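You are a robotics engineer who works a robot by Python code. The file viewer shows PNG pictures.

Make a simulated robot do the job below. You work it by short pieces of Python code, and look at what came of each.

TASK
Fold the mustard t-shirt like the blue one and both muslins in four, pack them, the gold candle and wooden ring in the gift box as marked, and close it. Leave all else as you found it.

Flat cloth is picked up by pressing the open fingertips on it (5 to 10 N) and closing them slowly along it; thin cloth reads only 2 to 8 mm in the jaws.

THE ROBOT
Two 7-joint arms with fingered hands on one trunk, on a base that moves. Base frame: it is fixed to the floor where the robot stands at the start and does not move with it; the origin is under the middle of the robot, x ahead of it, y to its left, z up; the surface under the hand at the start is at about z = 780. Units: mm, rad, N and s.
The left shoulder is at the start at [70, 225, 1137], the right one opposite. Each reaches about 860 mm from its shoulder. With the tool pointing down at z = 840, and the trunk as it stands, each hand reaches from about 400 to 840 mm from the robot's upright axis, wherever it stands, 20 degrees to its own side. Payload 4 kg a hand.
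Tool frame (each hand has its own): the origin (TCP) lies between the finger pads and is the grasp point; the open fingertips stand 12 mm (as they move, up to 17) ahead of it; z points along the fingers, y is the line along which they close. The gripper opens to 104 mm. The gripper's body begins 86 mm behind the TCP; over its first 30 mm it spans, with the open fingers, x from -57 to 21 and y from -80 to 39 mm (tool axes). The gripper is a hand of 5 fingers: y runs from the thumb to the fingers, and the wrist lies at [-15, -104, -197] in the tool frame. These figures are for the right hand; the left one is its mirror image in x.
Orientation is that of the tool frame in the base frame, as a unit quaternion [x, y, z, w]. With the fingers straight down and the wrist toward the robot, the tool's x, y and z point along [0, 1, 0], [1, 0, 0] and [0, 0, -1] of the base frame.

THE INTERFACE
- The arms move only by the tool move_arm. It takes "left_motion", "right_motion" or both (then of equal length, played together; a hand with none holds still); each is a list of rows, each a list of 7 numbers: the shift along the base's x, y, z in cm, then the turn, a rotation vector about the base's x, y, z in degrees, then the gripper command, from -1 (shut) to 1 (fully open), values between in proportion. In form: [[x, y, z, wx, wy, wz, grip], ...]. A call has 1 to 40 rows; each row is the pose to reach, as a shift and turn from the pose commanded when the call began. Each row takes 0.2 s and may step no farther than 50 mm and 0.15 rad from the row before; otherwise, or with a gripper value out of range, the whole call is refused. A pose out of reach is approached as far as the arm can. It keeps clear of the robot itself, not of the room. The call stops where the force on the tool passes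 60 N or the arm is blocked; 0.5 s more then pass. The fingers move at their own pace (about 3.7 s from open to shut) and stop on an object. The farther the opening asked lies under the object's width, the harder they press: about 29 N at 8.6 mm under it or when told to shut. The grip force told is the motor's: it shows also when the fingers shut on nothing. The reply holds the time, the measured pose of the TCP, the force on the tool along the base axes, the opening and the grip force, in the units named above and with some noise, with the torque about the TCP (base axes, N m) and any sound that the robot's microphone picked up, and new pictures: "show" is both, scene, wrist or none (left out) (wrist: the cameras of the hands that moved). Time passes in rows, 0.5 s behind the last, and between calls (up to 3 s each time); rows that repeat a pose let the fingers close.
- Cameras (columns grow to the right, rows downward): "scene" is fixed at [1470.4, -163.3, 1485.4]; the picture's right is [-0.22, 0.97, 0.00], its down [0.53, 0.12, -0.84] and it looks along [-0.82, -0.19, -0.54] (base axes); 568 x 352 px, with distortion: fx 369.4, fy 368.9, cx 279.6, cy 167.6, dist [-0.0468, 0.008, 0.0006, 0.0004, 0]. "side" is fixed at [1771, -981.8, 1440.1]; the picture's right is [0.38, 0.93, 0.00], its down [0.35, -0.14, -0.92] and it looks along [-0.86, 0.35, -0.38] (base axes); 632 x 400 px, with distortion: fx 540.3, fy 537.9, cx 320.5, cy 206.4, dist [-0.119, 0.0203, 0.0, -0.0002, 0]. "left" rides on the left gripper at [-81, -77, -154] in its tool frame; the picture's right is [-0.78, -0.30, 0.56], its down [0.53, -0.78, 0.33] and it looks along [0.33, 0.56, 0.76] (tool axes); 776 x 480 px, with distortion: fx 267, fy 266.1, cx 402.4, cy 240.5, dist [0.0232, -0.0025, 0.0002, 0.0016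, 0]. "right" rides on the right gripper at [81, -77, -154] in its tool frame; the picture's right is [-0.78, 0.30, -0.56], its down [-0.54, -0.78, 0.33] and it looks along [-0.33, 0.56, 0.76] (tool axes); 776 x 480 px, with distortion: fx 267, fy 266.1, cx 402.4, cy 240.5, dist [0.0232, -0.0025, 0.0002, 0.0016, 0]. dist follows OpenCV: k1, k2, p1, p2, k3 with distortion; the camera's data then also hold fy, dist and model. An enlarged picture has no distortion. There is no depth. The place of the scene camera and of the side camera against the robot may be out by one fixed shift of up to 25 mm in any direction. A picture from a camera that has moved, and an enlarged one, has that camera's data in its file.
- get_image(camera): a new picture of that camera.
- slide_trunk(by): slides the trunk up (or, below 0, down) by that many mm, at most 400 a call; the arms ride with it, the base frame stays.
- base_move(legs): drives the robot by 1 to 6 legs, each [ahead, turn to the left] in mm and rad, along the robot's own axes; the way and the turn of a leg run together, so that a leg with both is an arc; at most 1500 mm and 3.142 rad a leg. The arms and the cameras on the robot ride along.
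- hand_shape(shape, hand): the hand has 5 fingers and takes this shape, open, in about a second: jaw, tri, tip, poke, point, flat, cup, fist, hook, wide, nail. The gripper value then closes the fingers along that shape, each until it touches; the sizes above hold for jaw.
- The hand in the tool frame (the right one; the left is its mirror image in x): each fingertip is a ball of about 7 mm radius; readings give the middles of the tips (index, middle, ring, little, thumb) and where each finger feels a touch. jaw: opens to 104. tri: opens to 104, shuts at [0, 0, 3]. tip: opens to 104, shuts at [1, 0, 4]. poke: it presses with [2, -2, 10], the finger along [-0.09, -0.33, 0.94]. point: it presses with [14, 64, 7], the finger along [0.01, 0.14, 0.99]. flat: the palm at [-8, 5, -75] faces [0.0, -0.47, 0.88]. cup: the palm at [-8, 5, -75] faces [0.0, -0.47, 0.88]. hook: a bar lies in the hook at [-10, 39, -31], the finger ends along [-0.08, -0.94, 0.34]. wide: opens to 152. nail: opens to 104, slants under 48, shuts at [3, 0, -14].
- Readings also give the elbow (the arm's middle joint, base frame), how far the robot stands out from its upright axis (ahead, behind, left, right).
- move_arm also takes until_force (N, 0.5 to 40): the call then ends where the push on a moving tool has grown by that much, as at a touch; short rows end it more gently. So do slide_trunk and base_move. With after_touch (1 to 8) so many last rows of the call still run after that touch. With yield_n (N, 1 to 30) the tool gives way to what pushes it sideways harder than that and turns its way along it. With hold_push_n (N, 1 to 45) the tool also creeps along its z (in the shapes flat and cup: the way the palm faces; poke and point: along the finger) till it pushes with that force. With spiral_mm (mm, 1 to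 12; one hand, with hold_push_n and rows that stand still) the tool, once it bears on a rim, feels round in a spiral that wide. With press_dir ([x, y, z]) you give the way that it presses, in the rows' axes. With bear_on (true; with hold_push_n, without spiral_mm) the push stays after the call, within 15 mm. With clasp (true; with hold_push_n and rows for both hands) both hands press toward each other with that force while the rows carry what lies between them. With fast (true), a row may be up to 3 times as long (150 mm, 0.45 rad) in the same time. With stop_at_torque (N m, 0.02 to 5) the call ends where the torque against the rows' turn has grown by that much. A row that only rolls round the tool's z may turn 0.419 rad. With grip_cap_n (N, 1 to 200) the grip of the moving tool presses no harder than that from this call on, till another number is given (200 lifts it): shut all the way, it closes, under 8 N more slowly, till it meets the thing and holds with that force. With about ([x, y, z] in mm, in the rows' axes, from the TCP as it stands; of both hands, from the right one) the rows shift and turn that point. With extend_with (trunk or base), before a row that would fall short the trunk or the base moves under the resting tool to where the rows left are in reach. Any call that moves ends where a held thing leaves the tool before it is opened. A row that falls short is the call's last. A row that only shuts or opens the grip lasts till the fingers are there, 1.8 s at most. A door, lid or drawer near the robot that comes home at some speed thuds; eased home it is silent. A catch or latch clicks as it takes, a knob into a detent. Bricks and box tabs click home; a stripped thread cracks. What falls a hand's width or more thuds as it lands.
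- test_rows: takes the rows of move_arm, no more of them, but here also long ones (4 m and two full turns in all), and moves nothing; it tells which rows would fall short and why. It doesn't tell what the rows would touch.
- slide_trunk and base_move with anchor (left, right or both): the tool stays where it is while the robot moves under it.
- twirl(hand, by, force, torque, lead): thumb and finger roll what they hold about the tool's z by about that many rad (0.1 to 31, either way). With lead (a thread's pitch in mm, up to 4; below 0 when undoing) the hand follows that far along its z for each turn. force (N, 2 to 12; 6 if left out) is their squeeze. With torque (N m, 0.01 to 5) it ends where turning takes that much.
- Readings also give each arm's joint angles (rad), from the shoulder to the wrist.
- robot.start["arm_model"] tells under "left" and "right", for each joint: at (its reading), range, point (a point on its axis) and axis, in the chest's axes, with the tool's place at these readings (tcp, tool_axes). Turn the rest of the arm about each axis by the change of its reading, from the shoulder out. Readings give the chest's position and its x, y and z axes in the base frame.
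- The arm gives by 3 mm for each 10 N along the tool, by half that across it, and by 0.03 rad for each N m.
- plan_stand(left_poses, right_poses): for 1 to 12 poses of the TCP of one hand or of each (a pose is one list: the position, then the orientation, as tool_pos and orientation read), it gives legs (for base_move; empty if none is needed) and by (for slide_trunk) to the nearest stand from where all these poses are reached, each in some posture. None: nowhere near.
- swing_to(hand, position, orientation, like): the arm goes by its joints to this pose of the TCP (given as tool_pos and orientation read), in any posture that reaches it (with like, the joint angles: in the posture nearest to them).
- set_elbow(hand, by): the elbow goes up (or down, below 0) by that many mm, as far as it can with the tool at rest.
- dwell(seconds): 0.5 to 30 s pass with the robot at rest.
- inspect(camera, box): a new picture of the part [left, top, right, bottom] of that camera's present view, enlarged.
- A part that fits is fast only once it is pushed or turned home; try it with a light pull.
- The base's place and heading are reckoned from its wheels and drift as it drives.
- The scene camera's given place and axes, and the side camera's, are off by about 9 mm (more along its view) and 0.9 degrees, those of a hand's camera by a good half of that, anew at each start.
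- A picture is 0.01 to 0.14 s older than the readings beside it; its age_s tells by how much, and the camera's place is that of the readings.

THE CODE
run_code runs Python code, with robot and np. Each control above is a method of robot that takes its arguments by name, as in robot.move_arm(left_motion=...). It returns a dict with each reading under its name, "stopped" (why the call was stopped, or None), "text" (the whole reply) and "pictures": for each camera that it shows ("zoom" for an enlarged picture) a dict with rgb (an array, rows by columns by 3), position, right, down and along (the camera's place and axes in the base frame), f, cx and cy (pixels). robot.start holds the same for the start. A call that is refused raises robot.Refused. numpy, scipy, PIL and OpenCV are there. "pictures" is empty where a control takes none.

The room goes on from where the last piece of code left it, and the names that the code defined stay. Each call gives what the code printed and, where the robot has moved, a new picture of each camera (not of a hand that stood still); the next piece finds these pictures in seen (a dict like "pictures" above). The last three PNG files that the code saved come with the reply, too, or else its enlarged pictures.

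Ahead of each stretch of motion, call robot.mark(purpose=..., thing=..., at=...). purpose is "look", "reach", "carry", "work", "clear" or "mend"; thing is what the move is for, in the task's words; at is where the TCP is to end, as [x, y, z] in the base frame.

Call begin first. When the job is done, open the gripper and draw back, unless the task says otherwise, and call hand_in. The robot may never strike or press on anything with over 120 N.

Request:
begin()

```text
The code runs in /workdir/runs/start0.
time: 0.0
left_tool_pos: [500.5, -92.5, 1103.3]
left_orientation: [0.707, 0.707, 0.0, 0.0]
left_force: [0.0, 0.0, 0.0]
left_moment: [0.0, 0.0, 0.0]
left_opening: 103.7
left_finger_force: 0.1
left_shape: jaw
left_fingertips: [[-5.5, 57.8, 2.9], [11.4, 58.8, 3.6], [27.8, 60.5, 0.4], [43.0, 57.0, -18.7], [-0.2, -58.9, 2.3]]
left_joint angles: [1.909, 0.072, -1.429, 1.606, 1.265, -1.695, 1.492]
left_elbow: [381.0, 229.0, 1249.0]
right_tool_pos: [412.4, -428.0, 967.1]
right_orientation: [0.707, 0.707, 0.001, -0.001]
right_force: [0.0, 0.0, 0.0]
right_moment: [0.0, 0.0, 0.0]
right_opening: 103.7
right_finger_force: 0.1
right_shape: jaw
right_fingertips: [[6.0, 57.5, 3.5], [-11.0, 59.3, 3.8], [-28.7, 59.4, -0.3], [-43.2, 57.0, -19.3], [0.3, -58.9, 1.5]]
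right_joint angles: [-0.091, 2.559, -0.585, 2.21, 0.852, 0.044, 1.491]
right_elbow: [111.0, -416.0, 1403.0]
trunk travel left (down, up): [-632.0, 308.0]
robot x, y, heading: [2.1, 2.5, 0.003]
stands out: [580.0, 270.0, 310.0, 500.0]
chest position: [0.2, -0.2, 1136.5]
chest axes: [[1.0, 0.0, -0.0001], [0.0, 1.0, 0.0002], [0.0001, -0.0002, 1.0]]
at 0 s; pictures: scene, right, left, side
```

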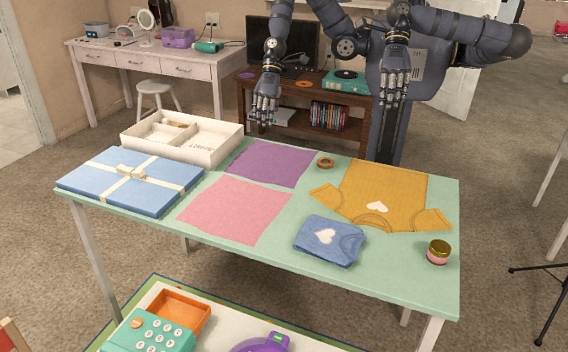

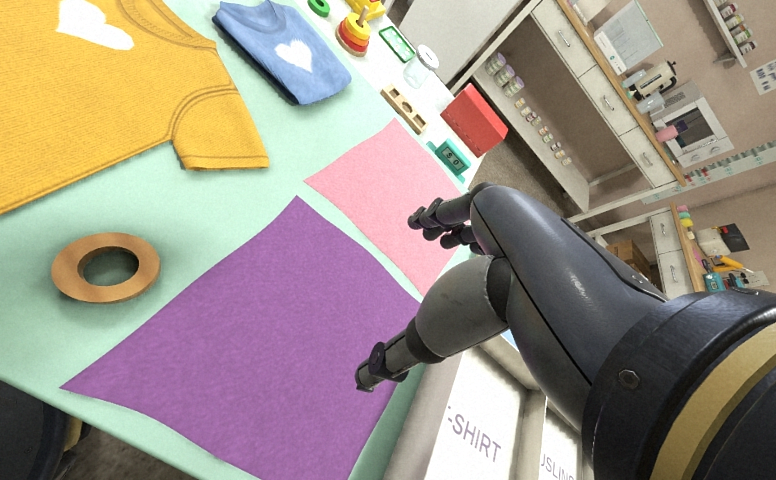

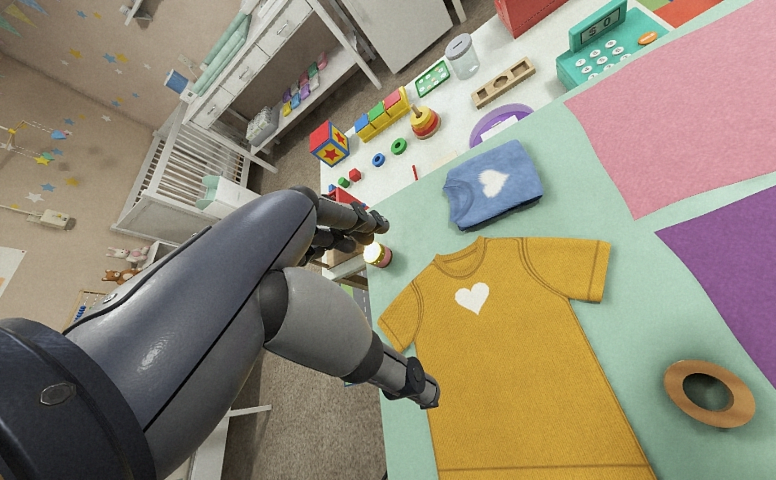

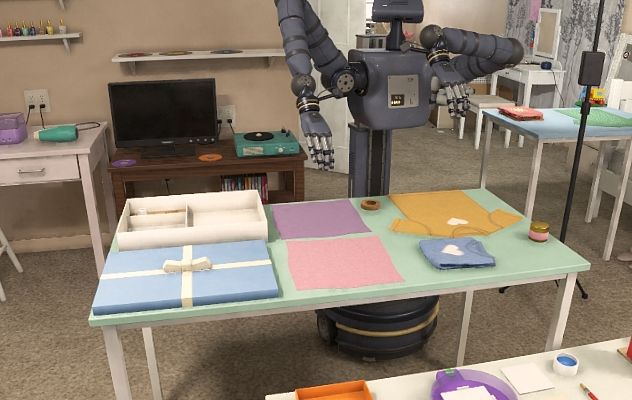

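```python
print(robot.start.keys())
print(robot.start['arm_model'])
for k,v in robot.start['pictures'].items():
    print(k,{a:(b if a!='rgb' else b.shape) for a,b in v.items()})
r=robot.inspect(camera='scene',box=[110,95,260,185])
print({a:(b if a!='rgb' else b.shape) for a,b in r['pictures']['zoom'].items()})
r=robot.inspect(camera='side',box=[100,180,290,270])
r=robot.inspect(camera='scene',box=[280,195,380,280])
```

```text
dict_keys(['stopped', 'text', 'time', 'left_tool_pos', 'left_orientation', 'left_force', 'left_moment', 'left_opening', 'left_finger_force', 'left_shape', 'left_fingertips', 'left_joint angles', 'left_elbow', 'right_tool_pos', 'right_orientation', 'right_force', 'right_moment', 'right_opening', 'right_finger_force', 'right_shape', 'right_fingertips', 'right_joint angles', 'right_elbow', 'trunk travel left (down, up)', 'robot x, y, heading', 'stands out', 'chest position', 'chest axes', 'pictures', 'arm_model'])
{'left': {'at': [1.90904, 0.07121, -1.42908, 1.60483, 1.26554, -1.69454, 1.49295], 'range': [[-1.15192, 2.96706], [-0.40143, 2.56563], [-2.56563, 2.56563], [0.03491, 2.51327], [-2.86234, 2.86234], [-2.00713, 2.00713], [-3.00197, 3.00197]], 'point': [[69.8, 155.2, 0.0], [69.8, 225.2, 0.0], [163.0, 232.2, 32.8], [380.7, 228.9, 112.5], [398.3, 131.5, 133.6], [395.7, -77.0, 164.2], [428.8, -77.0, 120.3]], 'axis': [[0.0, -1.0, 0.0002], [-0.332, 0.0002, 0.9433], [-0.9409, -0.0712, -0.3311], [0.3381, -0.141, -0.9305], [0.0125, 0.9893, -0.1453], [-0.7959, -0.0781, -0.6004], [-0.6022, 0.0001, 0.7983]], 'slides': [False, False, False, False, False, False, False], 'tcp': [500.2, -92.0, -33.0], 'tool_axes': [[-0.0002, 1.0, -0.0003], [1.0, 0.0002, 0.0005], [0.0005, -0.0003, -1.0]]}, 'right': {'at': [-0.09146, 2.55935, -0.58469, 2.20959, 0.8519, 0.04381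, 1.49051], 'range': [[-1.15192, 2.96706], [-0.40143, 2.56563], [-2.56563, 2.56563], [0.03491, 2.51327], [-2.86234, 2.86234], [-2.00713, 2.00713], [-3.00197, 3.00197]], 'point': [[69.8, -154.8, 0.1], [69.8, -224.8, 0.1], [77.4, -279.2, 82.5], [111.0, -415.5, 267.0], [181.2, -434.0, 196.6], [307.5, -442.9, 28.0], [340.7, -442.9, -15.9]], 'axis': [[0.0, -1.0, 0.0002], [-0.9958, 0.0, 0.0912], [0.0761, -0.5498, 0.8318], [0.5915, 0.6965, 0.4062], [0.5991, -0.0424, -0.7996], [0.7957, -0.0803, 0.6004], [0.6024, 0.0012, -0.7982]], 'slides': [False, False, False, False, False, False, False], 'tcp': [412.1, -427.6, -169.1], 'tool_axes': [[-0.0006, 1.0, 0.0011], [1.0, 0.0006, 0.0008], [0.0008, 0.0011, -1.0]]}}
scene {'position': array([1470.4, -163.3, 1485.4]), 'right': array([-0.2232,  0.9748,  0.    ]), 'down': array([ 0.5262,  0.1205, -0.8418]), 'along': array([-0.8206, -0.1879, -0.5398]), 'f': 369.4, 'cx': 279.6, 'cy': 167.6, 'fy': 368.9, 'dist': array([-0.0468,  0.008 ,  0.0006,  0.0004,  0.    ]), 'model': 'radial', 'age_s': 0.081, 'rgb': (352, 568, 3)}
right {'position': array([ 335.4, -347.5, 1121.6]), 'right': array([ 0.2949, -0.7766,  0.5568]), 'down': array([-0.7761, -0.5347, -0.3346]), 'along': array([ 0.5575, -0.3335, -0.7603]), 'f': 267.0, 'cx': 402.4, 'cy': 240.5, 'fy': 266.1, 'dist': array([ 0.0232, -0.0025,  0.0002,  0.0016,  0.    ]), 'model': 'radial', 'age_s': 0.03, 'rgb': (480, 776, 3)}
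left {'position': array([ 423.7, -173.6, 1257.2]), 'right': array([-0.2952, -0.7765, -0.5569]), 'down': array([-0.7763,  0.5347, -0.3341]), 'along': array([ 0.5571,  0.3336, -0.7605]), 'f': 267.0, 'cx': 402.4, 'cy': 240.5, 'fy': 266.1, 'dist': array([ 0.0232, -0.0025,  0.0002,  0.0016,  0.    ]), 'model': 'radial', 'age_s': 0.04, 'rgb': (480, 776, 3)}
side {'position': array([1771. , -981.8, 1440.1]), 'right': array([0.3781, 0.9257, 0.    ]), 'down': array([ 0.352 , -0.1438, -0.9249]), 'along': array([-0.8562,  0.3498, -0.3802]), 'f': 540.3, 'cx': 320.5, 'cy': 206.4, 'fy': 537.9, 'dist': array([-0.119 ,  0.0203,  0.    , -0.0002,  0.    ]), 'model': 'radial', 'age_s': 0.058, 'rgb': (400, 632, 3)}
{'position': array([1470.4, -163.3, 1485.4]), 'right': array([-0.2232,  0.9748,  0.    ]), 'down': array([ 0.5262,  0.1205, -0.8418]), 'along': array([-0.8206, -0.1879, -0.5398]), 'f': 1379.2, 'cx': 641.0, 'cy': 280.1, 'age_s': 0.081, 'rgb': (351, 568, 3)}
at 0 s; pictures: 002_zoom.png, 003_zoom.png, 004_zoom.png
```

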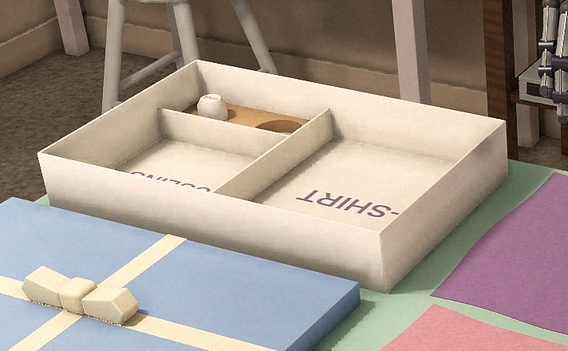

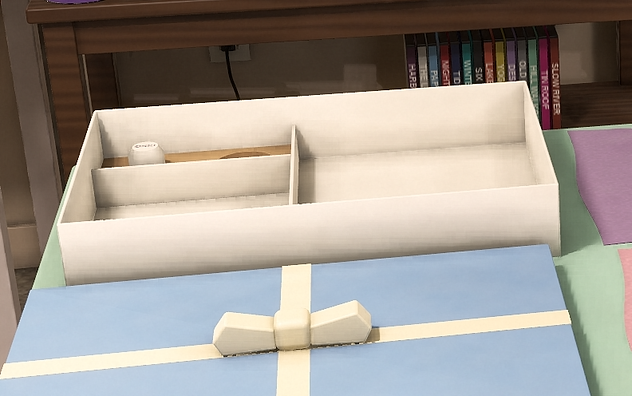

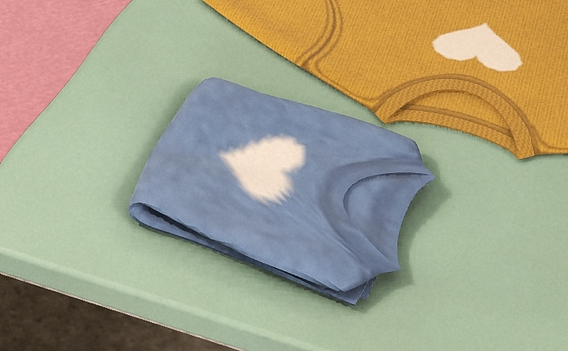

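```python
r=robot.inspect(camera='scene',box=[140,105,215,150])
r=robot.inspect(camera='left',box=[425,125,565,245])
r=robot.inspect(camera='right',box=[200,0,370,115])
```

```text
at 0 s; pictures: 005_zoom.png, 006_zoom.png, 007_zoom.png
```

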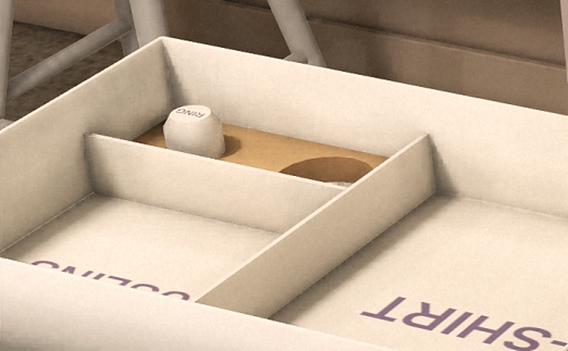

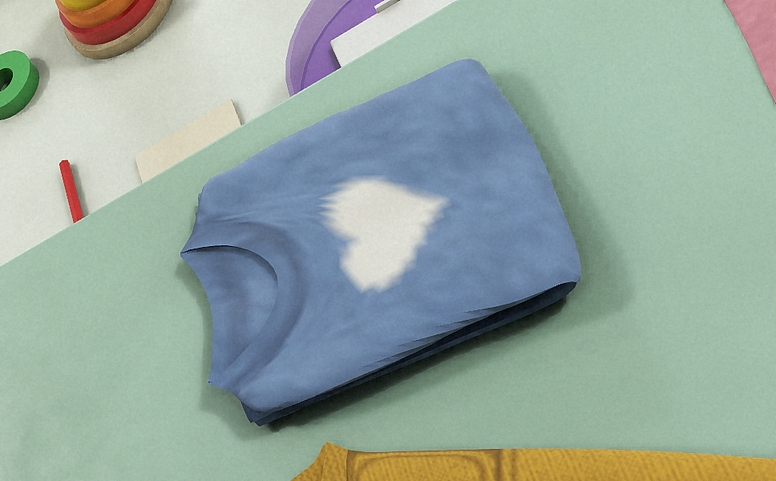

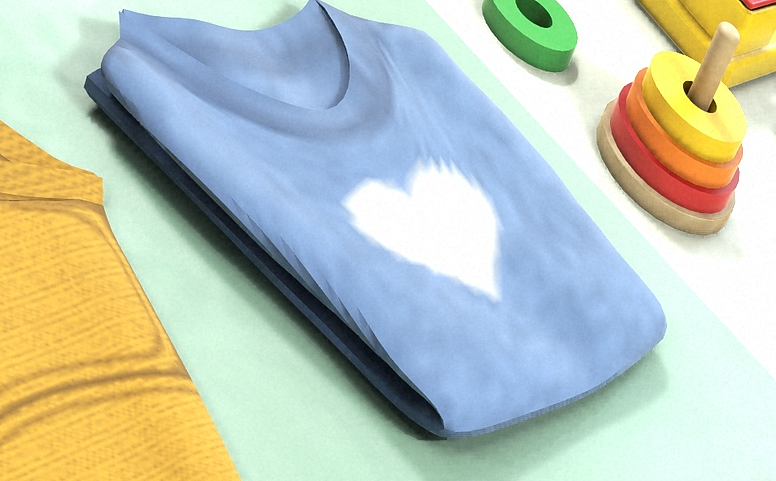

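```python
r=robot.inspect(camera='side',box=[405,225,510,280])
r=robot.inspect(camera='side',box=[375,180,565,260])
r=robot.inspect(camera='scene',box=[295,145,465,270])
```

```text
at 0 s; pictures: 008_zoom.png, 009_zoom.png, 010_zoom.png
```

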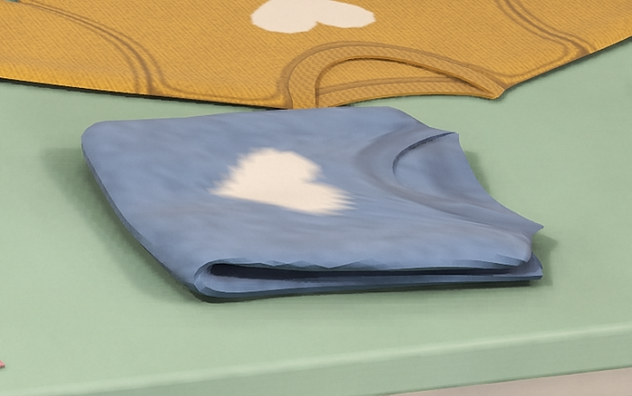

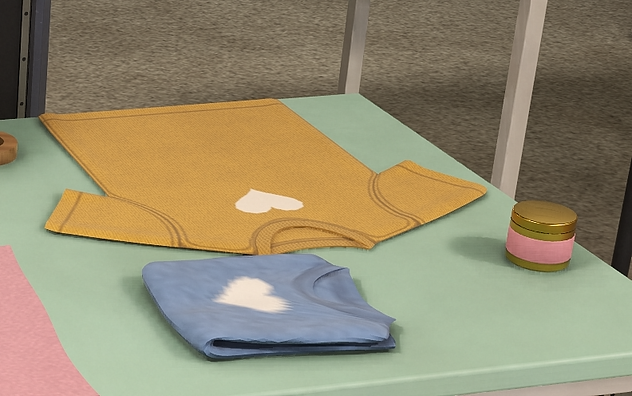

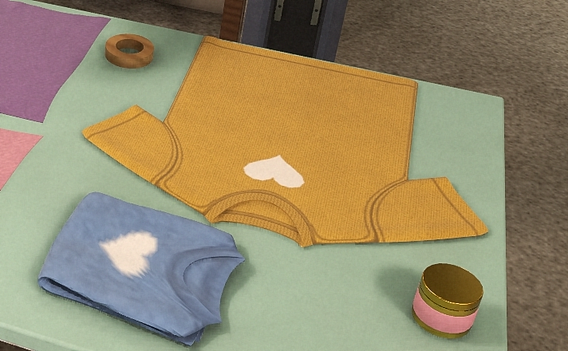

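```python
import cv2, numpy as np
from PIL import Image, ImageDraw
from scipy.spatial.transform import Rotation as Rot
def cam_R(p):
    R=np.array([p['right'],p['down'],p['along']],float)
    u,s,vt=np.linalg.svd(R); return u@vt
def proj(p,X):
    X=np.atleast_2d(np.array(X,float))
    c=(X-np.array(p['position']))@cam_R(p).T
    z=np.maximum(c[:,2],1e-6)
    x=c[:,0]/z;y=c[:,1]/z
    d=p.get('dist')
    if d is not None:
        k1,k2,p1,p2,k3=d
        r2=x*x+y*y
        r2c=np.minimum(r2,4)
        k=1+k1*r2c+k2*r2c**2+k3*r2c**3
        x,y=x*k+2*p1*x*y+p2*(r2+2*x*x), y*k+p1*(r2+2*y*y)+2*p2*x*y
    return np.stack([p['f']*x+p['cx'],p.get('fy',p['f'])*y+p['cy']],1)
def ray(p,uv):
    uv=np.atleast_2d(np.array(uv,float))
    K=np.array([[p['f'],0,p['cx']],[0,p.get('fy',p['f']),p['cy']],[0,0,1]])
    d=p.get('dist'); d=np.zeros(5) if d is None else np.array(d,float)
    n=cv2.undistortPointsIter(uv.reshape(-1,1,2),K,d,None,None,(cv2.TERM_CRITERIA_COUNT|cv2.TERM_CRITERIA_EPS,50,1e-9)).reshape(-1,2)
    v=np.c_[n,np.ones(len(n))]@cam_R(p)
    return v/np.linalg.norm(v,axis=1,keepdims=True)
def hit(p,uv,z=780):
    v=ray(p,uv);o=np.array(p['position'],float)
    t=(z-o[2])/v[:,2]
    return o+v*t[:,None]
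def tri(obs):
    A=np.zeros((3,3));b=np.zeros(3)
    for p,uv in obs:
        v=ray(p,uv)[0];M=np.eye(3)-np.outer(v,v);A+=M;b+=M@np.array(p['position'])
    X=np.linalg.solve(A,b)
    return X,[np.round(proj(p,X)[0]-uv,1) for p,uv in obs]
def topview(ps,xr,yr,z=780,s=1.0,name=None,grid=50):
    # picture: up=+x, left=+y
    if isinstance(ps,dict): ps=[ps]
    xs=np.arange(xr[1],xr[0],-1/s);ys=np.arange(yr[1],yr[0],-1/s)
    Xg,Yg=np.meshgrid(xs,ys,indexing='ij')
    P=np.stack([Xg.ravel(),Yg.ravel(),np.full(Xg.size,z)],1)
    out=np.zeros(Xg.shape+(3,),np.uint8)
    for p in ps:
        uv=proj(p,P).astype(np.float32)
        mx=uv[:,0].reshape(Xg.shape);my=uv[:,1].reshape(Xg.shape)
        im=cv2.remap(np.ascontiguousarray(p['rgb']),mx,my,cv2.INTER_CUBIC)
        h,w=p['rgb'].shape[:2]
        m=(mx>=0)&(mx<=w-1)&(my>=0)&(my<=h-1)
        out[m]=im[m]
    I=Image.fromarray(out)
    if grid:
        d=ImageDraw.Draw(I,'RGBA')
        for x in range(int(np.ceil(xr[0]/grid))*grid,int(xr[1])+1,grid):
            r=(xr[1]-x)*s; d.line([(0,r),(I.size[0],r)],fill=(0,0,0,60)); d.text((2,r),str(x),fill=(255,0,0,255))
        for y in range(int(np.ceil(yr[0]/grid))*grid,int(yr[1])+1,grid):
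            c=(yr[1]-y)*s; d.line([(c,0),(c,I.size[1])],fill=(0,0,0,60)); d.text((c+1,2),str(y),fill=(255,0,0,255))
    if name: I.save(name)
    return I
S0=robot.start['pictures']
def tiles(cam,box,nx,ny):
    ps=[]
    l,t,r,b=box
    w=(r-l)/nx;h=(b-t)/ny
    for i in range(nx):
        for j in range(ny):
            ps.append(robot.inspect(camera=cam,box=[int(l+i*w-4),int(t+j*h-4),int(l+(i+1)*w+4),int(t+(j+1)*h+4)])['pictures']['zoom'])
    return ps
T_scene=tiles('scene',[50,100,470,325],3,3)
T_side=tiles('side',[80,180,600,330],3,2)
topview(T_scene,(250,950),(-1100,300),s=1,name='a.png')
topview(T_side,(250,950),(-1100,300),s=1,name='b.png')
topview([S0['right'],S0['left']],(250,950),(-1100,300),s=1,name='c.png')
```

```text
at 0 s; pictures: a.png, b.png, c.png
```

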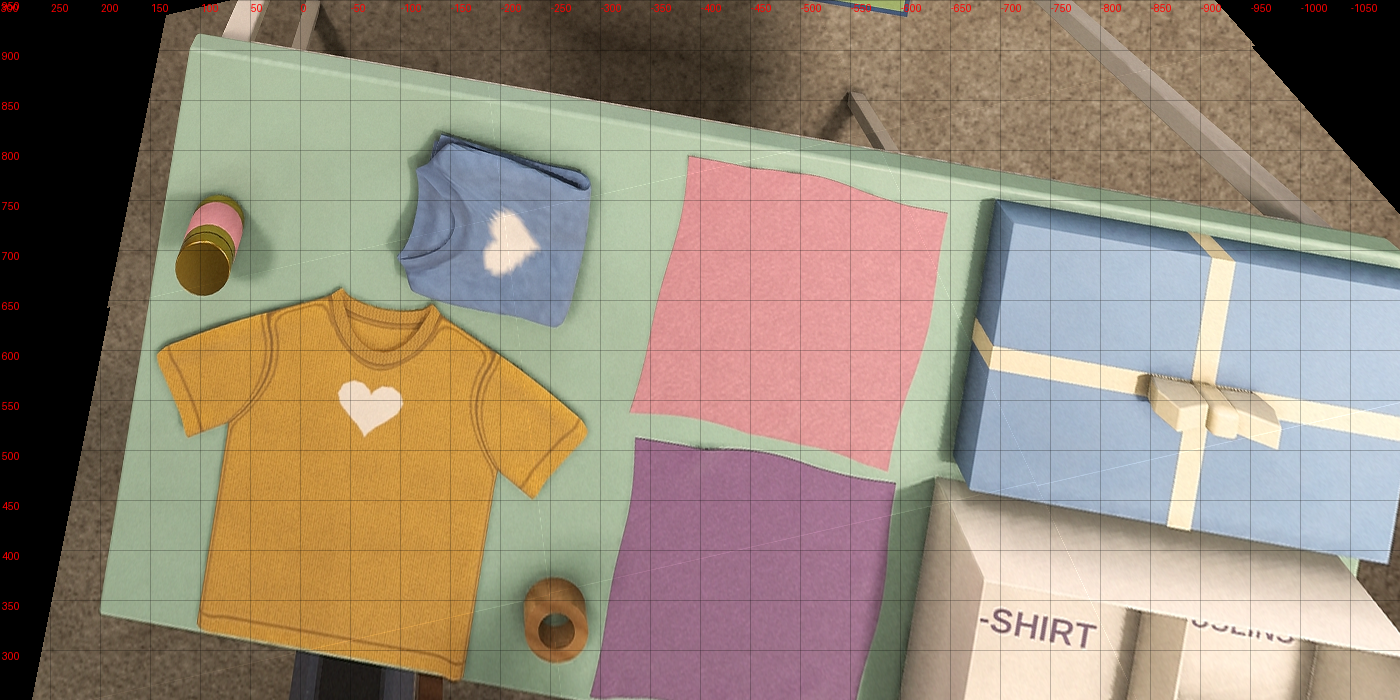

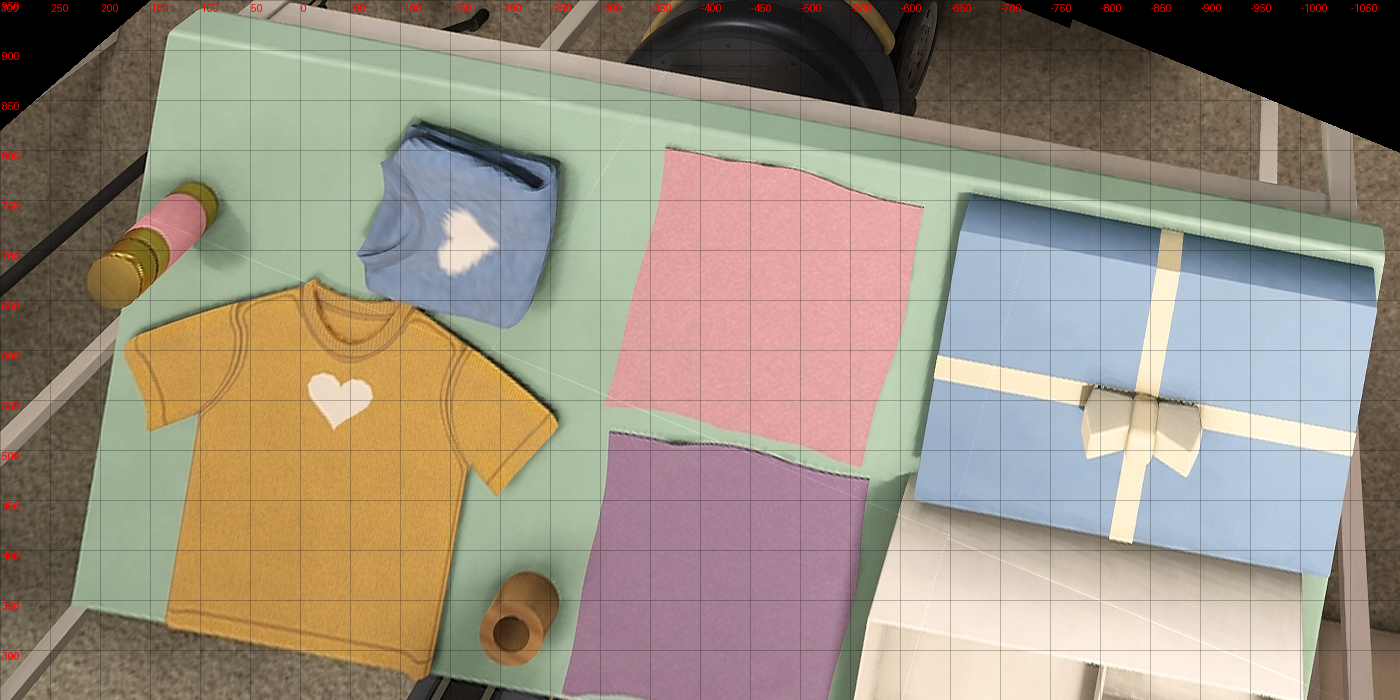

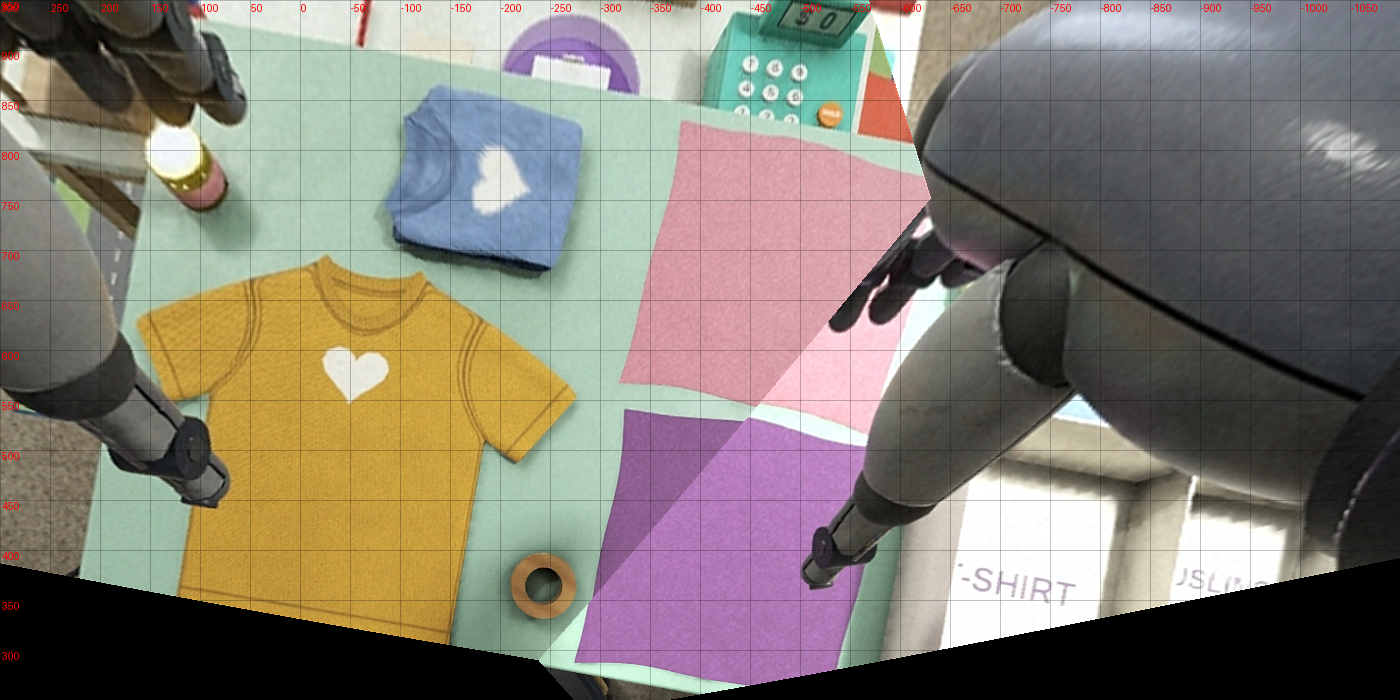

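```python
def tips(r,h):
    R=Rot.from_quat(r[h+'_orientation']).as_matrix()
    return np.array(r[h+'_tool_pos'])+np.array(r[h+'_fingertips'])@R.T
def overlay(p,pts,name=None,sc=1,col=(255,0,0)):
    I=Image.fromarray(p['rgb']); I=I.resize((I.size[0]*sc,I.size[1]*sc),Image.LANCZOS); d=ImageDraw.Draw(I)
    for i,(u,v) in enumerate(proj(p,pts)):
        u=(u+.5)*sc-.5;v=(v+.5)*sc-.5
        d.ellipse([u-2,v-2,u+2,v+2],outline=col); d.text((u+4,v-4),str(i),fill=col)
    if name: I.save(name)
    return I
def zoom(cam,box): return robot.inspect(camera=cam,box=[int(b) for b in box])['pictures']['zoom']
def sheet(ims,name,cols=2):
    w=max(i.size[0] for i in ims);h=max(i.size[1] for i in ims)
    rows=(len(ims)+cols-1)//cols
    O=Image.new('RGB',(w*cols,h*rows))
    for k,i in enumerate(ims): O.paste(i,((k%cols)*w,(k//cols)*h))
    O.save(name)
r0=robot.start
Z=[zoom('scene',[220,75,315,135]),zoom('scene',[350,55,445,115]),zoom('side',[268,115,373,182]),zoom('side',[405,60,510,127])]
sheet([overlay(Z[0],tips(r0,'right')),overlay(Z[1],tips(r0,'left')),overlay(Z[2],tips(r0,'right')),overlay(Z[3],tips(r0,'left'))],'a.png')
ZH=[zoom('right',[320,170,520,410]),zoom('left',[280,180,480,420])]
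sheet([overlay(ZH[0],tips(r0,'right')),overlay(ZH[1],tips(r0,'left'))],'b.png')
for z,h in zip(Z+ZH,['right','left']*3): print(np.round(proj(z,tips(r0,h)),1).tolist(), z['rgb'].shape)
```

```text
[[301.0, 320.1], [269.5, 319.0], [237.4, 309.0], [211.4, 272.4], [340.2, 227.6]] (351, 568, 3)
[[201.1, 321.8], [239.8, 327.6], [279.2, 325.8], [322.2, 285.5], [210.2, 227.6]] (351, 568, 3)
[[371.3, 331.9], [339.5, 338.1], [304.6, 334.6], [273.5, 298.0], [269.7, 261.0]] (396, 632, 3)
[[270.9, 353.7], [301.1, 352.5], [331.9, 343.9], [357.4, 301.1], [147.9, 303.8]] (396, 632, 3)
[[376.6, 113.4], [407.9, 132.8], [444.8, 151.7], [501.2, 160.3], [286.8, 422.0]] (481, 776, 3)
[[405.8, 93.4], [375.6, 114.4], [341.5, 129.5], [284.2, 140.8], [498.2, 403.4]] (481, 776, 3)
at 0 s; pictures: a.png, b.png
```

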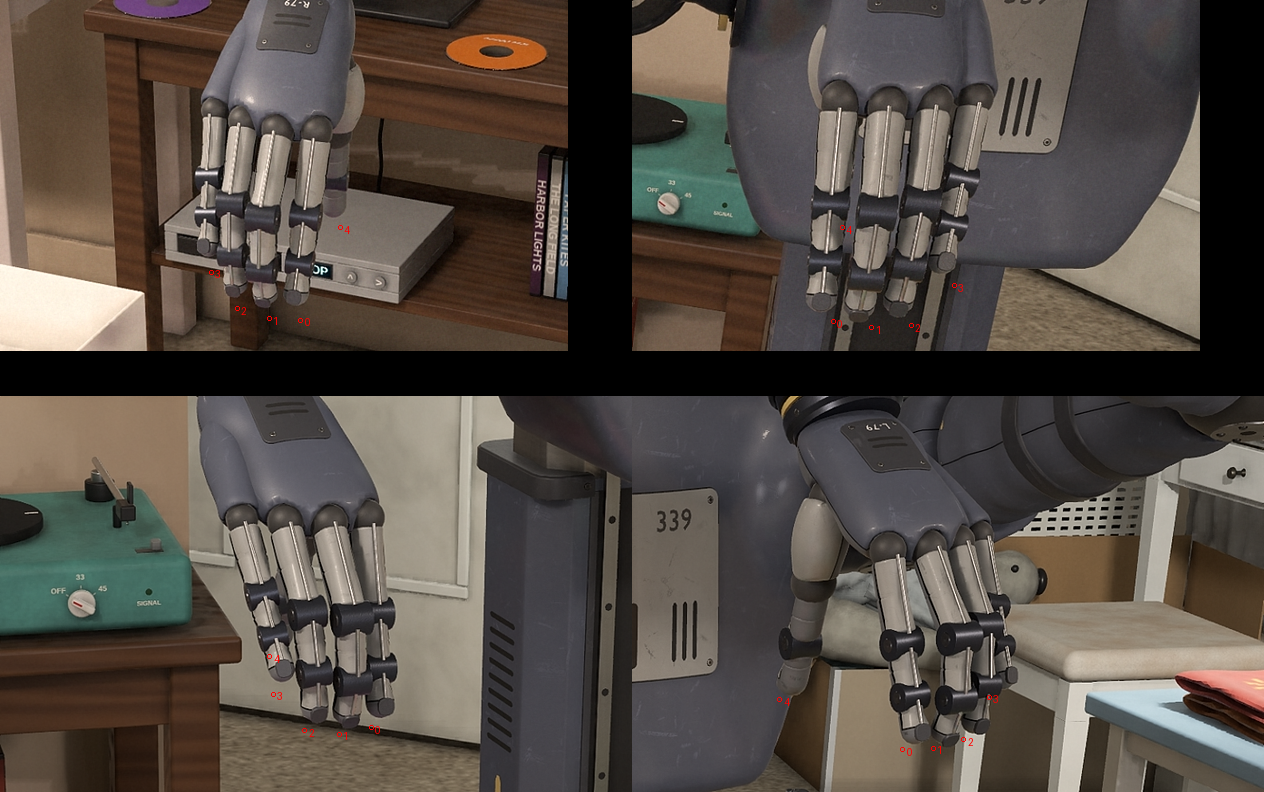

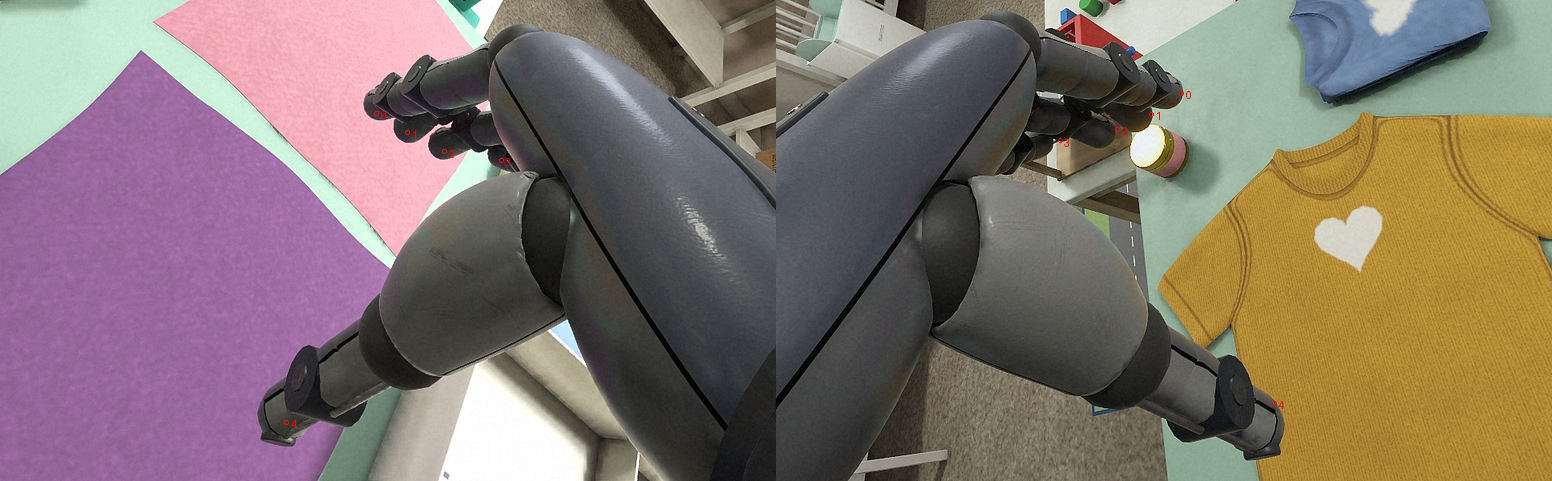

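```python
T_left=tiles('left',[350,5,770,475],2,3)
T_right=tiles('right',[5,5,520,475],2,3)
topview(T_left,(200,950),(-700,300),s=1.4,name='a.png')
topview(T_right,(200,950),(-1050,50),s=1.4,name='b.png')
topview(T_scene,(50,800),(-1200,-200),s=1.4,name='c.png')
```

```text
at 0 s; pictures: a.png, b.png, c.png
```

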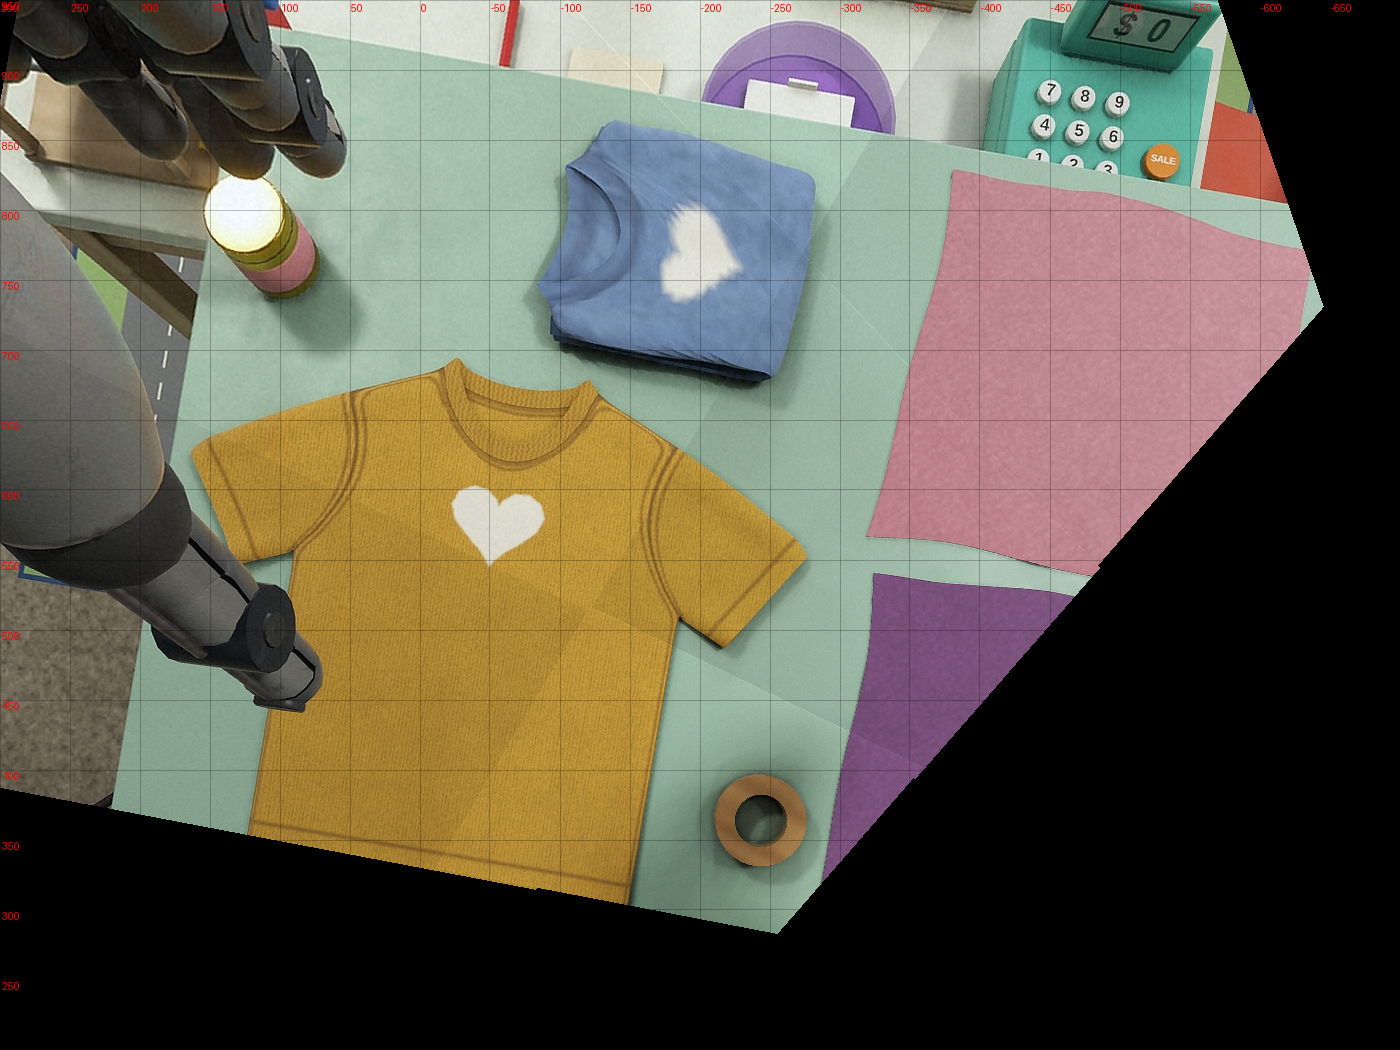

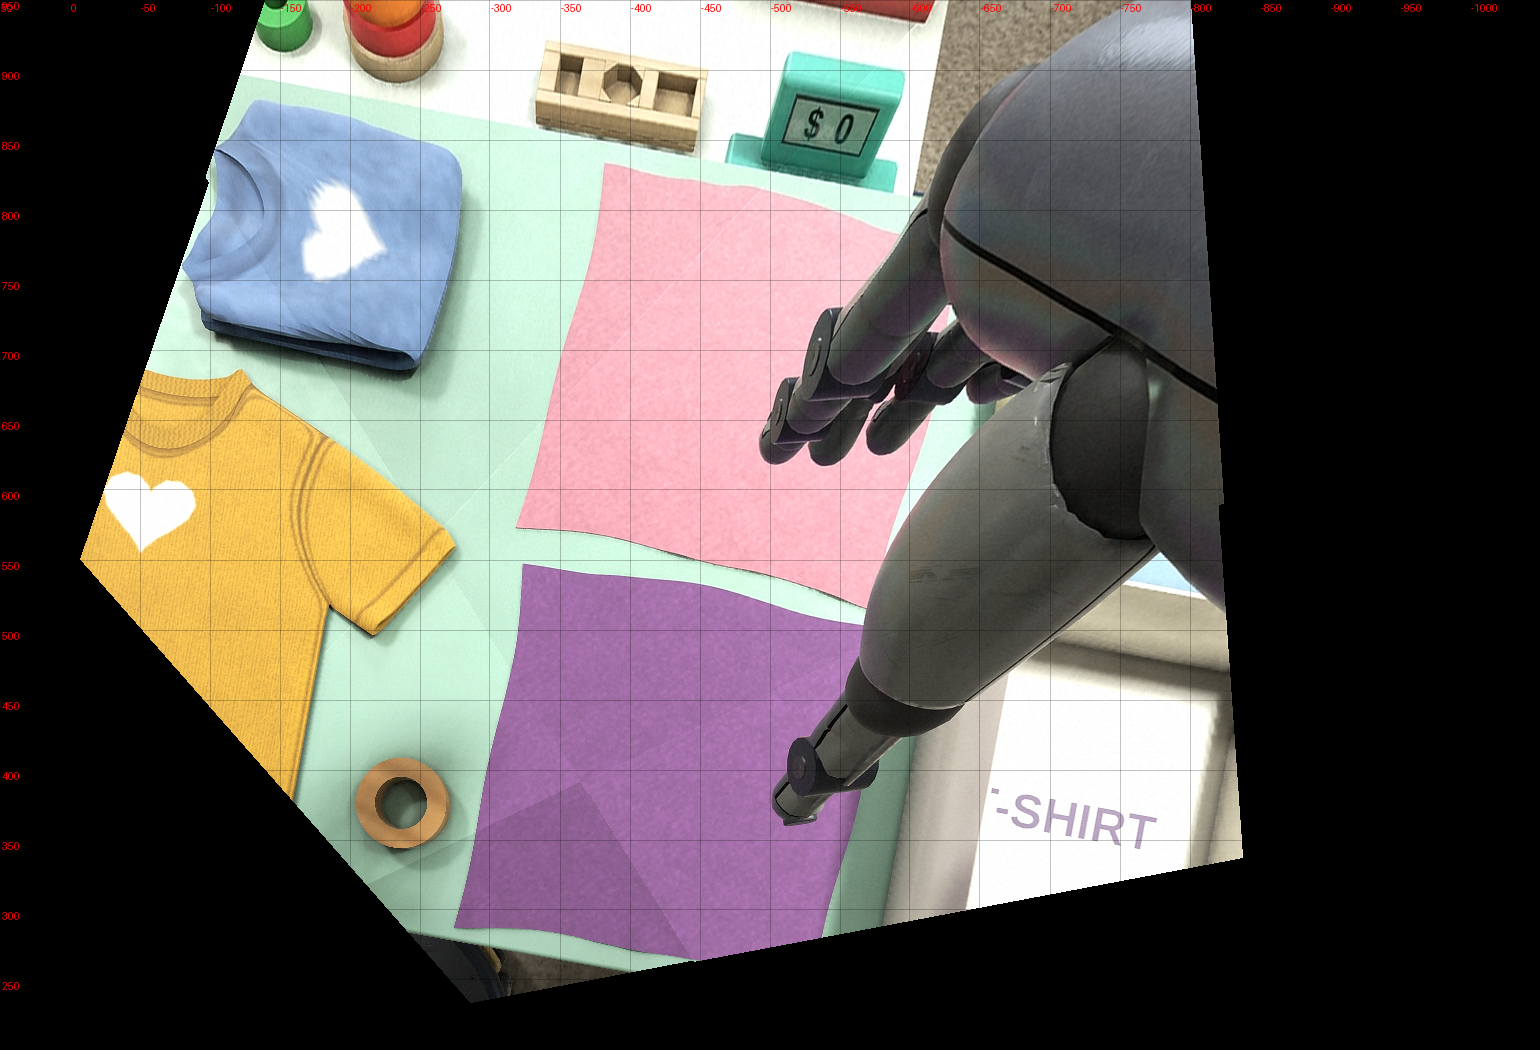

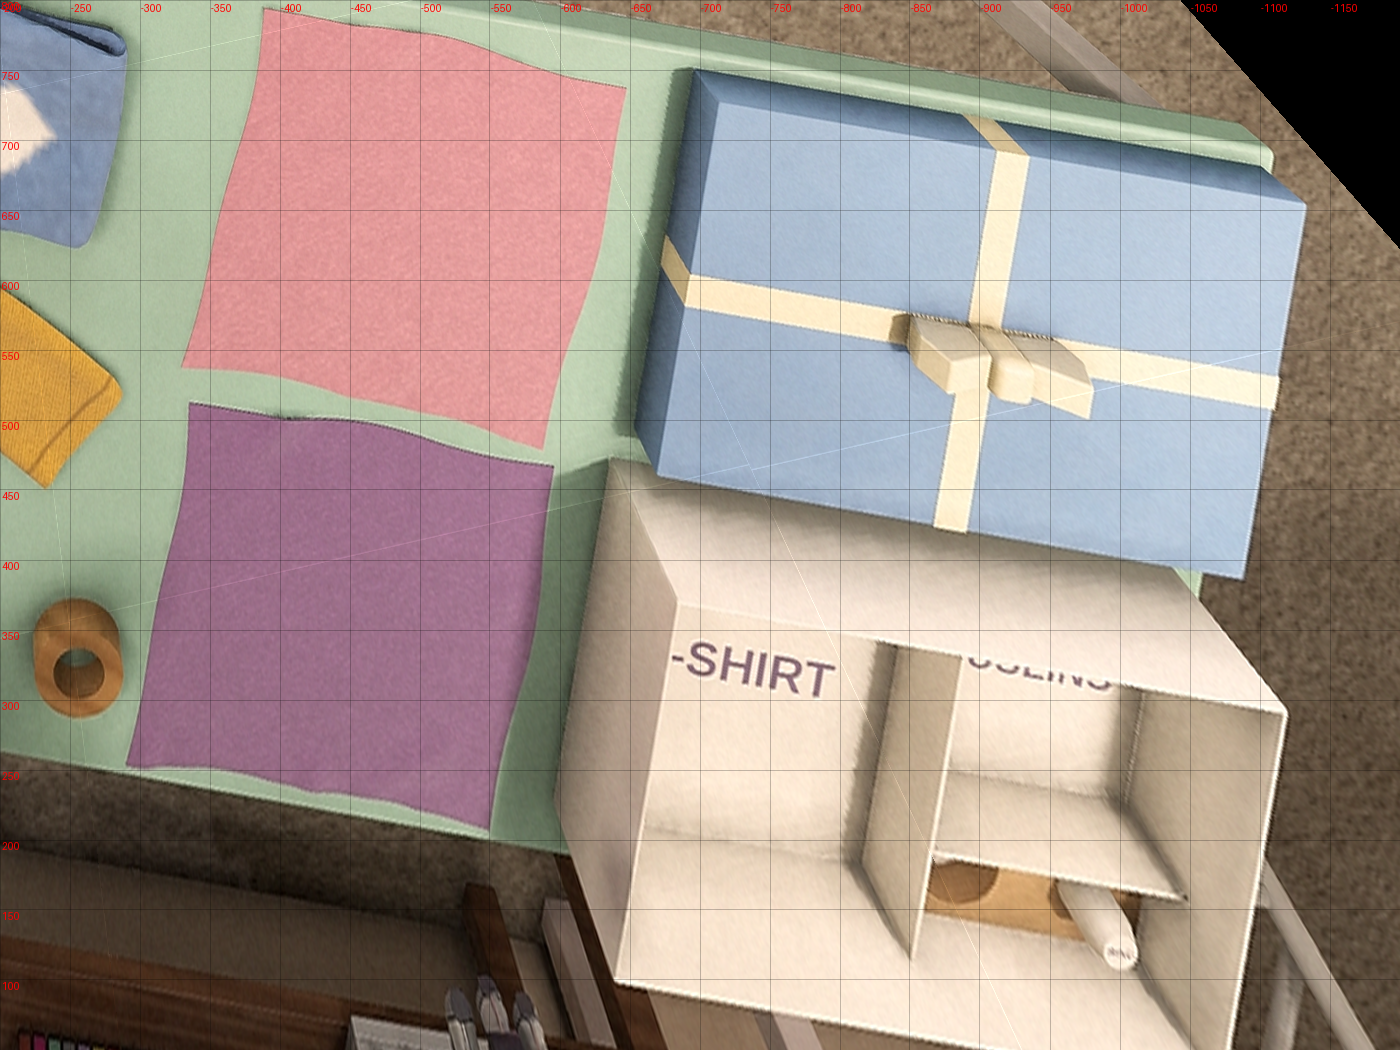

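```python
from scipy.optimize import least_squares
OB={'scene':dict(pFL=(795,-388),pNL=(538,-329),uFL=(513,-336),pFR=(738,-647.5),pNR=(479,-588),uFR=(467,-595),uNL=(253,-290),uNR=(207,-549),heart=(514,-65),sRo=(520,-288),sRi=(452,-234),sLo=(598,144),sLi=(513,112),colL=(662,-42),colR=(647,-134),tNL=(338,199),hemL=(322,102),hemR=(270,-161)),
'side':dict(pFL=(803,-366),pNL=(545,-306),uFL=(519,-310),pFR=(743,-624),pNR=(484,-561),uFR=(472,-569),uNL=(257,-263),heart=(520,-34),sRo=(526,-258),sRi=(455,-196),sLo=(604,176),sLi=(519,152),colL=(671,-16),tNL=(345,228),hemL=(324,134),hemR=(273,-130))}
L=dict(pFL=(953,169),pNL=(866,536),uFL=(873,573),heart=(489,566),sRo=(807,556),sRi=(724,648),sLo=(191,454),colL=(458,358),colR=(591,380))
Rr=dict(pFL=(604,163),pNL=(516,527),uFL=(523,563),uNL=(454,927),heart=(141,552),sRo=(456,546),sRi=(375,636),colR=(241,370))
OB['left']={k:(950-v/1.4,300-u/1.4) for k,(u,v) in L.items()}
OB['right']={k:(950-v/1.4,50-u/1.4) for k,(u,v) in Rr.items()}
cams=['scene','side','left','right']
obs=[]
for c in cams:
    for k,(x,y) in OB[c].items():
        v=np.array([x,y,780.])-S0[c]['position']; obs.append((c,k,v/np.linalg.norm(v)))
tobs=[]
def addt(c,z,h,d):
    T=tips(r0,h)
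    for i,uv in d.items(): tobs.append((c,T[i],ray(z,uv)[0]))
addt('scene',Z[0],'right',{0:(297,294),1:(265,295),2:(235,286),3:(208,246),4:(336,205)})
addt('scene',Z[1],'left',{0:(189,298),1:(228,308),2:(269,304),3:(311,260)})
addt('side',Z[2],'right',{0:(381,310),1:(347,321),2:(315,317),3:(280,274)})
addt('side',Z[3],'left',{0:(283,333),1:(315,337),2:(346,326),4:(160,287)})
addt('right',ZH[0],'right',{0:(378,104),1:(410,126),2:(445,145),4:(280,420)})
addt('left',ZH[1],'left',{0:(390,92),1:(360,114),2:(323,131),4:(484,432)})
names=sorted({k for c,k,v in obs})
flat=[n for n in names if n[0] in 'put']
def unpack(p):
    C={c:(p[6*i:6*i+3],Rot.from_rotvec(p[6*i+3:6*i+6]).as_matrix()) for i,c in enumerate(cams)}
    P={n:p[25+3*i:28+3*i] for i,n in enumerate(names)}
    return C,p[24],P
def res(p):
    C,zt,P=unpack(p);e=[]
    for c,k,v in obs:
        d=P[k]-(S0[c]['position']+C[c][0]); w=C[c][1]@v
        e+=list(np.cross(w,d)/(0.7 if k in flat else 1.5))
    for c,X,v in tobs:
        d=X-(S0[c]['position']+C[c][0]); w=C[c][1]@v
        e+=list(np.cross(w,d)/(1.8))
    for n in names:
        e.append((P[n][2]-zt-(0 if n in flat else 4))/(0.7 if n in flat else 3))
    for i,c in enumerate(cams):
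        e+=list(p[6*i:6*i+3]/(14 if i<2 else 3.5)); e+=list(p[6*i+3:6*i+6]/(0.012 if i<2 else 0.007))
    e.append((zt-780)/10)
    return np.array(e)
p0=np.r_[np.zeros(24),780,np.concatenate([[*OB['scene'][n],780] for n in names])]
sol=least_squares(res,p0,x_scale='jac')
C,zt,P=unpack(sol.x)
print(zt,np.sqrt(np.mean(sol.fun**2)))
cov=np.linalg.inv(sol.jac.T@sol.jac);print('sd zt',np.sqrt(cov[24,24]))
for i,c in enumerate(cams): print(c,np.round(C[c][0],1),np.round(np.degrees(sol.x[6*i+3:6*i+6]),2))
for i,n in enumerate(names): print(n,np.round(P[n],1),np.round(np.sqrt(np.diag(cov)[25+3*i:28+3*i]),1))
```

```text
782.9978016664023 0.45853790550038603
sd zt 0.9423852396548015
scene [17.4 -5.6 -2.7] [ 0.65 -0.04 -0.36]
side [ -1.7  -0.  -14.4] [0.31 0.01 0.21]
left [ 4.2 -2.4 -7.1] [-0.23  0.31  0.05]
right [-2.1 -2.9 -0.7] [-0.01  0.31  0.53]
colL [688.  -35.8 784.8] [1.7 1.3 1.5]
colR [ 673.  -127.   784.6] [1.6 1.2 1.6]
heart [544.  -57.7 786.2] [1.5 1.2 1.4]
hemL [349.6 109.  785.5] [4.2 2.6 2.1]
hemR [ 303.3 -151.6  785.8] [3.8 1.8 2. ]
pFL [ 820.3 -379.1  783.4] [1.4 1.2 1.1]
pFR [ 764.7 -632.8  783.1] [1.7 1.4 1.1]
pNL [ 565.7 -319.7  782.9] [1.  0.7 0.9]
pNR [ 510.7 -572.3  783.3] [1.7 1.  1.1]
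sLi [549.1 116.7 790.8] [3.5 2.4 2.1]
sLo [622.1 150.4 784.8] [2.  1.7 1.6]
sRi [ 487.1 -221.6  787.9] [1.4 1.  1.3]
sRo [ 551.2 -277.6  785.6] [1.3 1.  1.3]
tNL [361.6 207.2 782.9] [2.9 2.2 1.1]
uFL [ 540.5 -325.1  782.9] [1.  0.7 0.9]
uFR [ 498.2 -579.6  783. ] [1.8 1.  1.1]
uNL [ 283.5 -278.9  783. ] [1.6 1.1 1.1]
uNR [ 241.9 -533.   783. ] [2.9 1.6 1.2]
at 0 s; pictures: none, as the robot has not moved
```

```python
CORR={}
for c in cams:
    if c in('scene','side'): CORR[c]=C[c]
    else:
        Rt=Rot.from_quat(r0[c+'_orientation']).as_matrix()
        Rc=cam_R(S0[c])   # rows: cam axes
        CORR[c]=(Rc@C[c][0], Rc@C[c][1]@Rc.T)   # in camera axes
def fix(p,c):
    q=dict(p);R=cam_R(p)
    if c in('scene','side'):
        dt,dR=CORR[c]
    else:
        # camera axes of the full picture (zoom keeps the axes)
        dt=R.T@CORR[c][0]; dR=R.T@CORR[c][1]@R
    q['position']=np.array(p['position'])+dt
    R2=R@dR.T
    q['right'],q['down'],q['along']=R2
    return q
for T,c in((T_left,'left'),(T_right,'right')):
    print([np.round(t['along'],3) for t in T][:2],S0[c]['along'])
Tsc=[fix(p,'scene') for p in T_scene];Tsi=[fix(p,'side') for p in T_side];Tl=[fix(p,'left') for p in T_left];Tr=[fix(p,'right') for p in T_right]
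ZT=782.5
topview(Tsc,(100,1000),(-1150,300),z=ZT,s=1.05,name='a.png')
topview(Tsi,(100,1000),(-1150,300),z=ZT,s=1.05,name='b.png')
```

```text
[array([ 0.557,  0.334, -0.76 ]), array([ 0.557,  0.334, -0.76 ])] [ 0.5571  0.3336 -0.7605]
[array([ 0.558, -0.334, -0.76 ]), array([ 0.558, -0.334, -0.76 ])] [ 0.5575 -0.3335 -0.7603]
at 0 s; pictures: a.png, b.png
```

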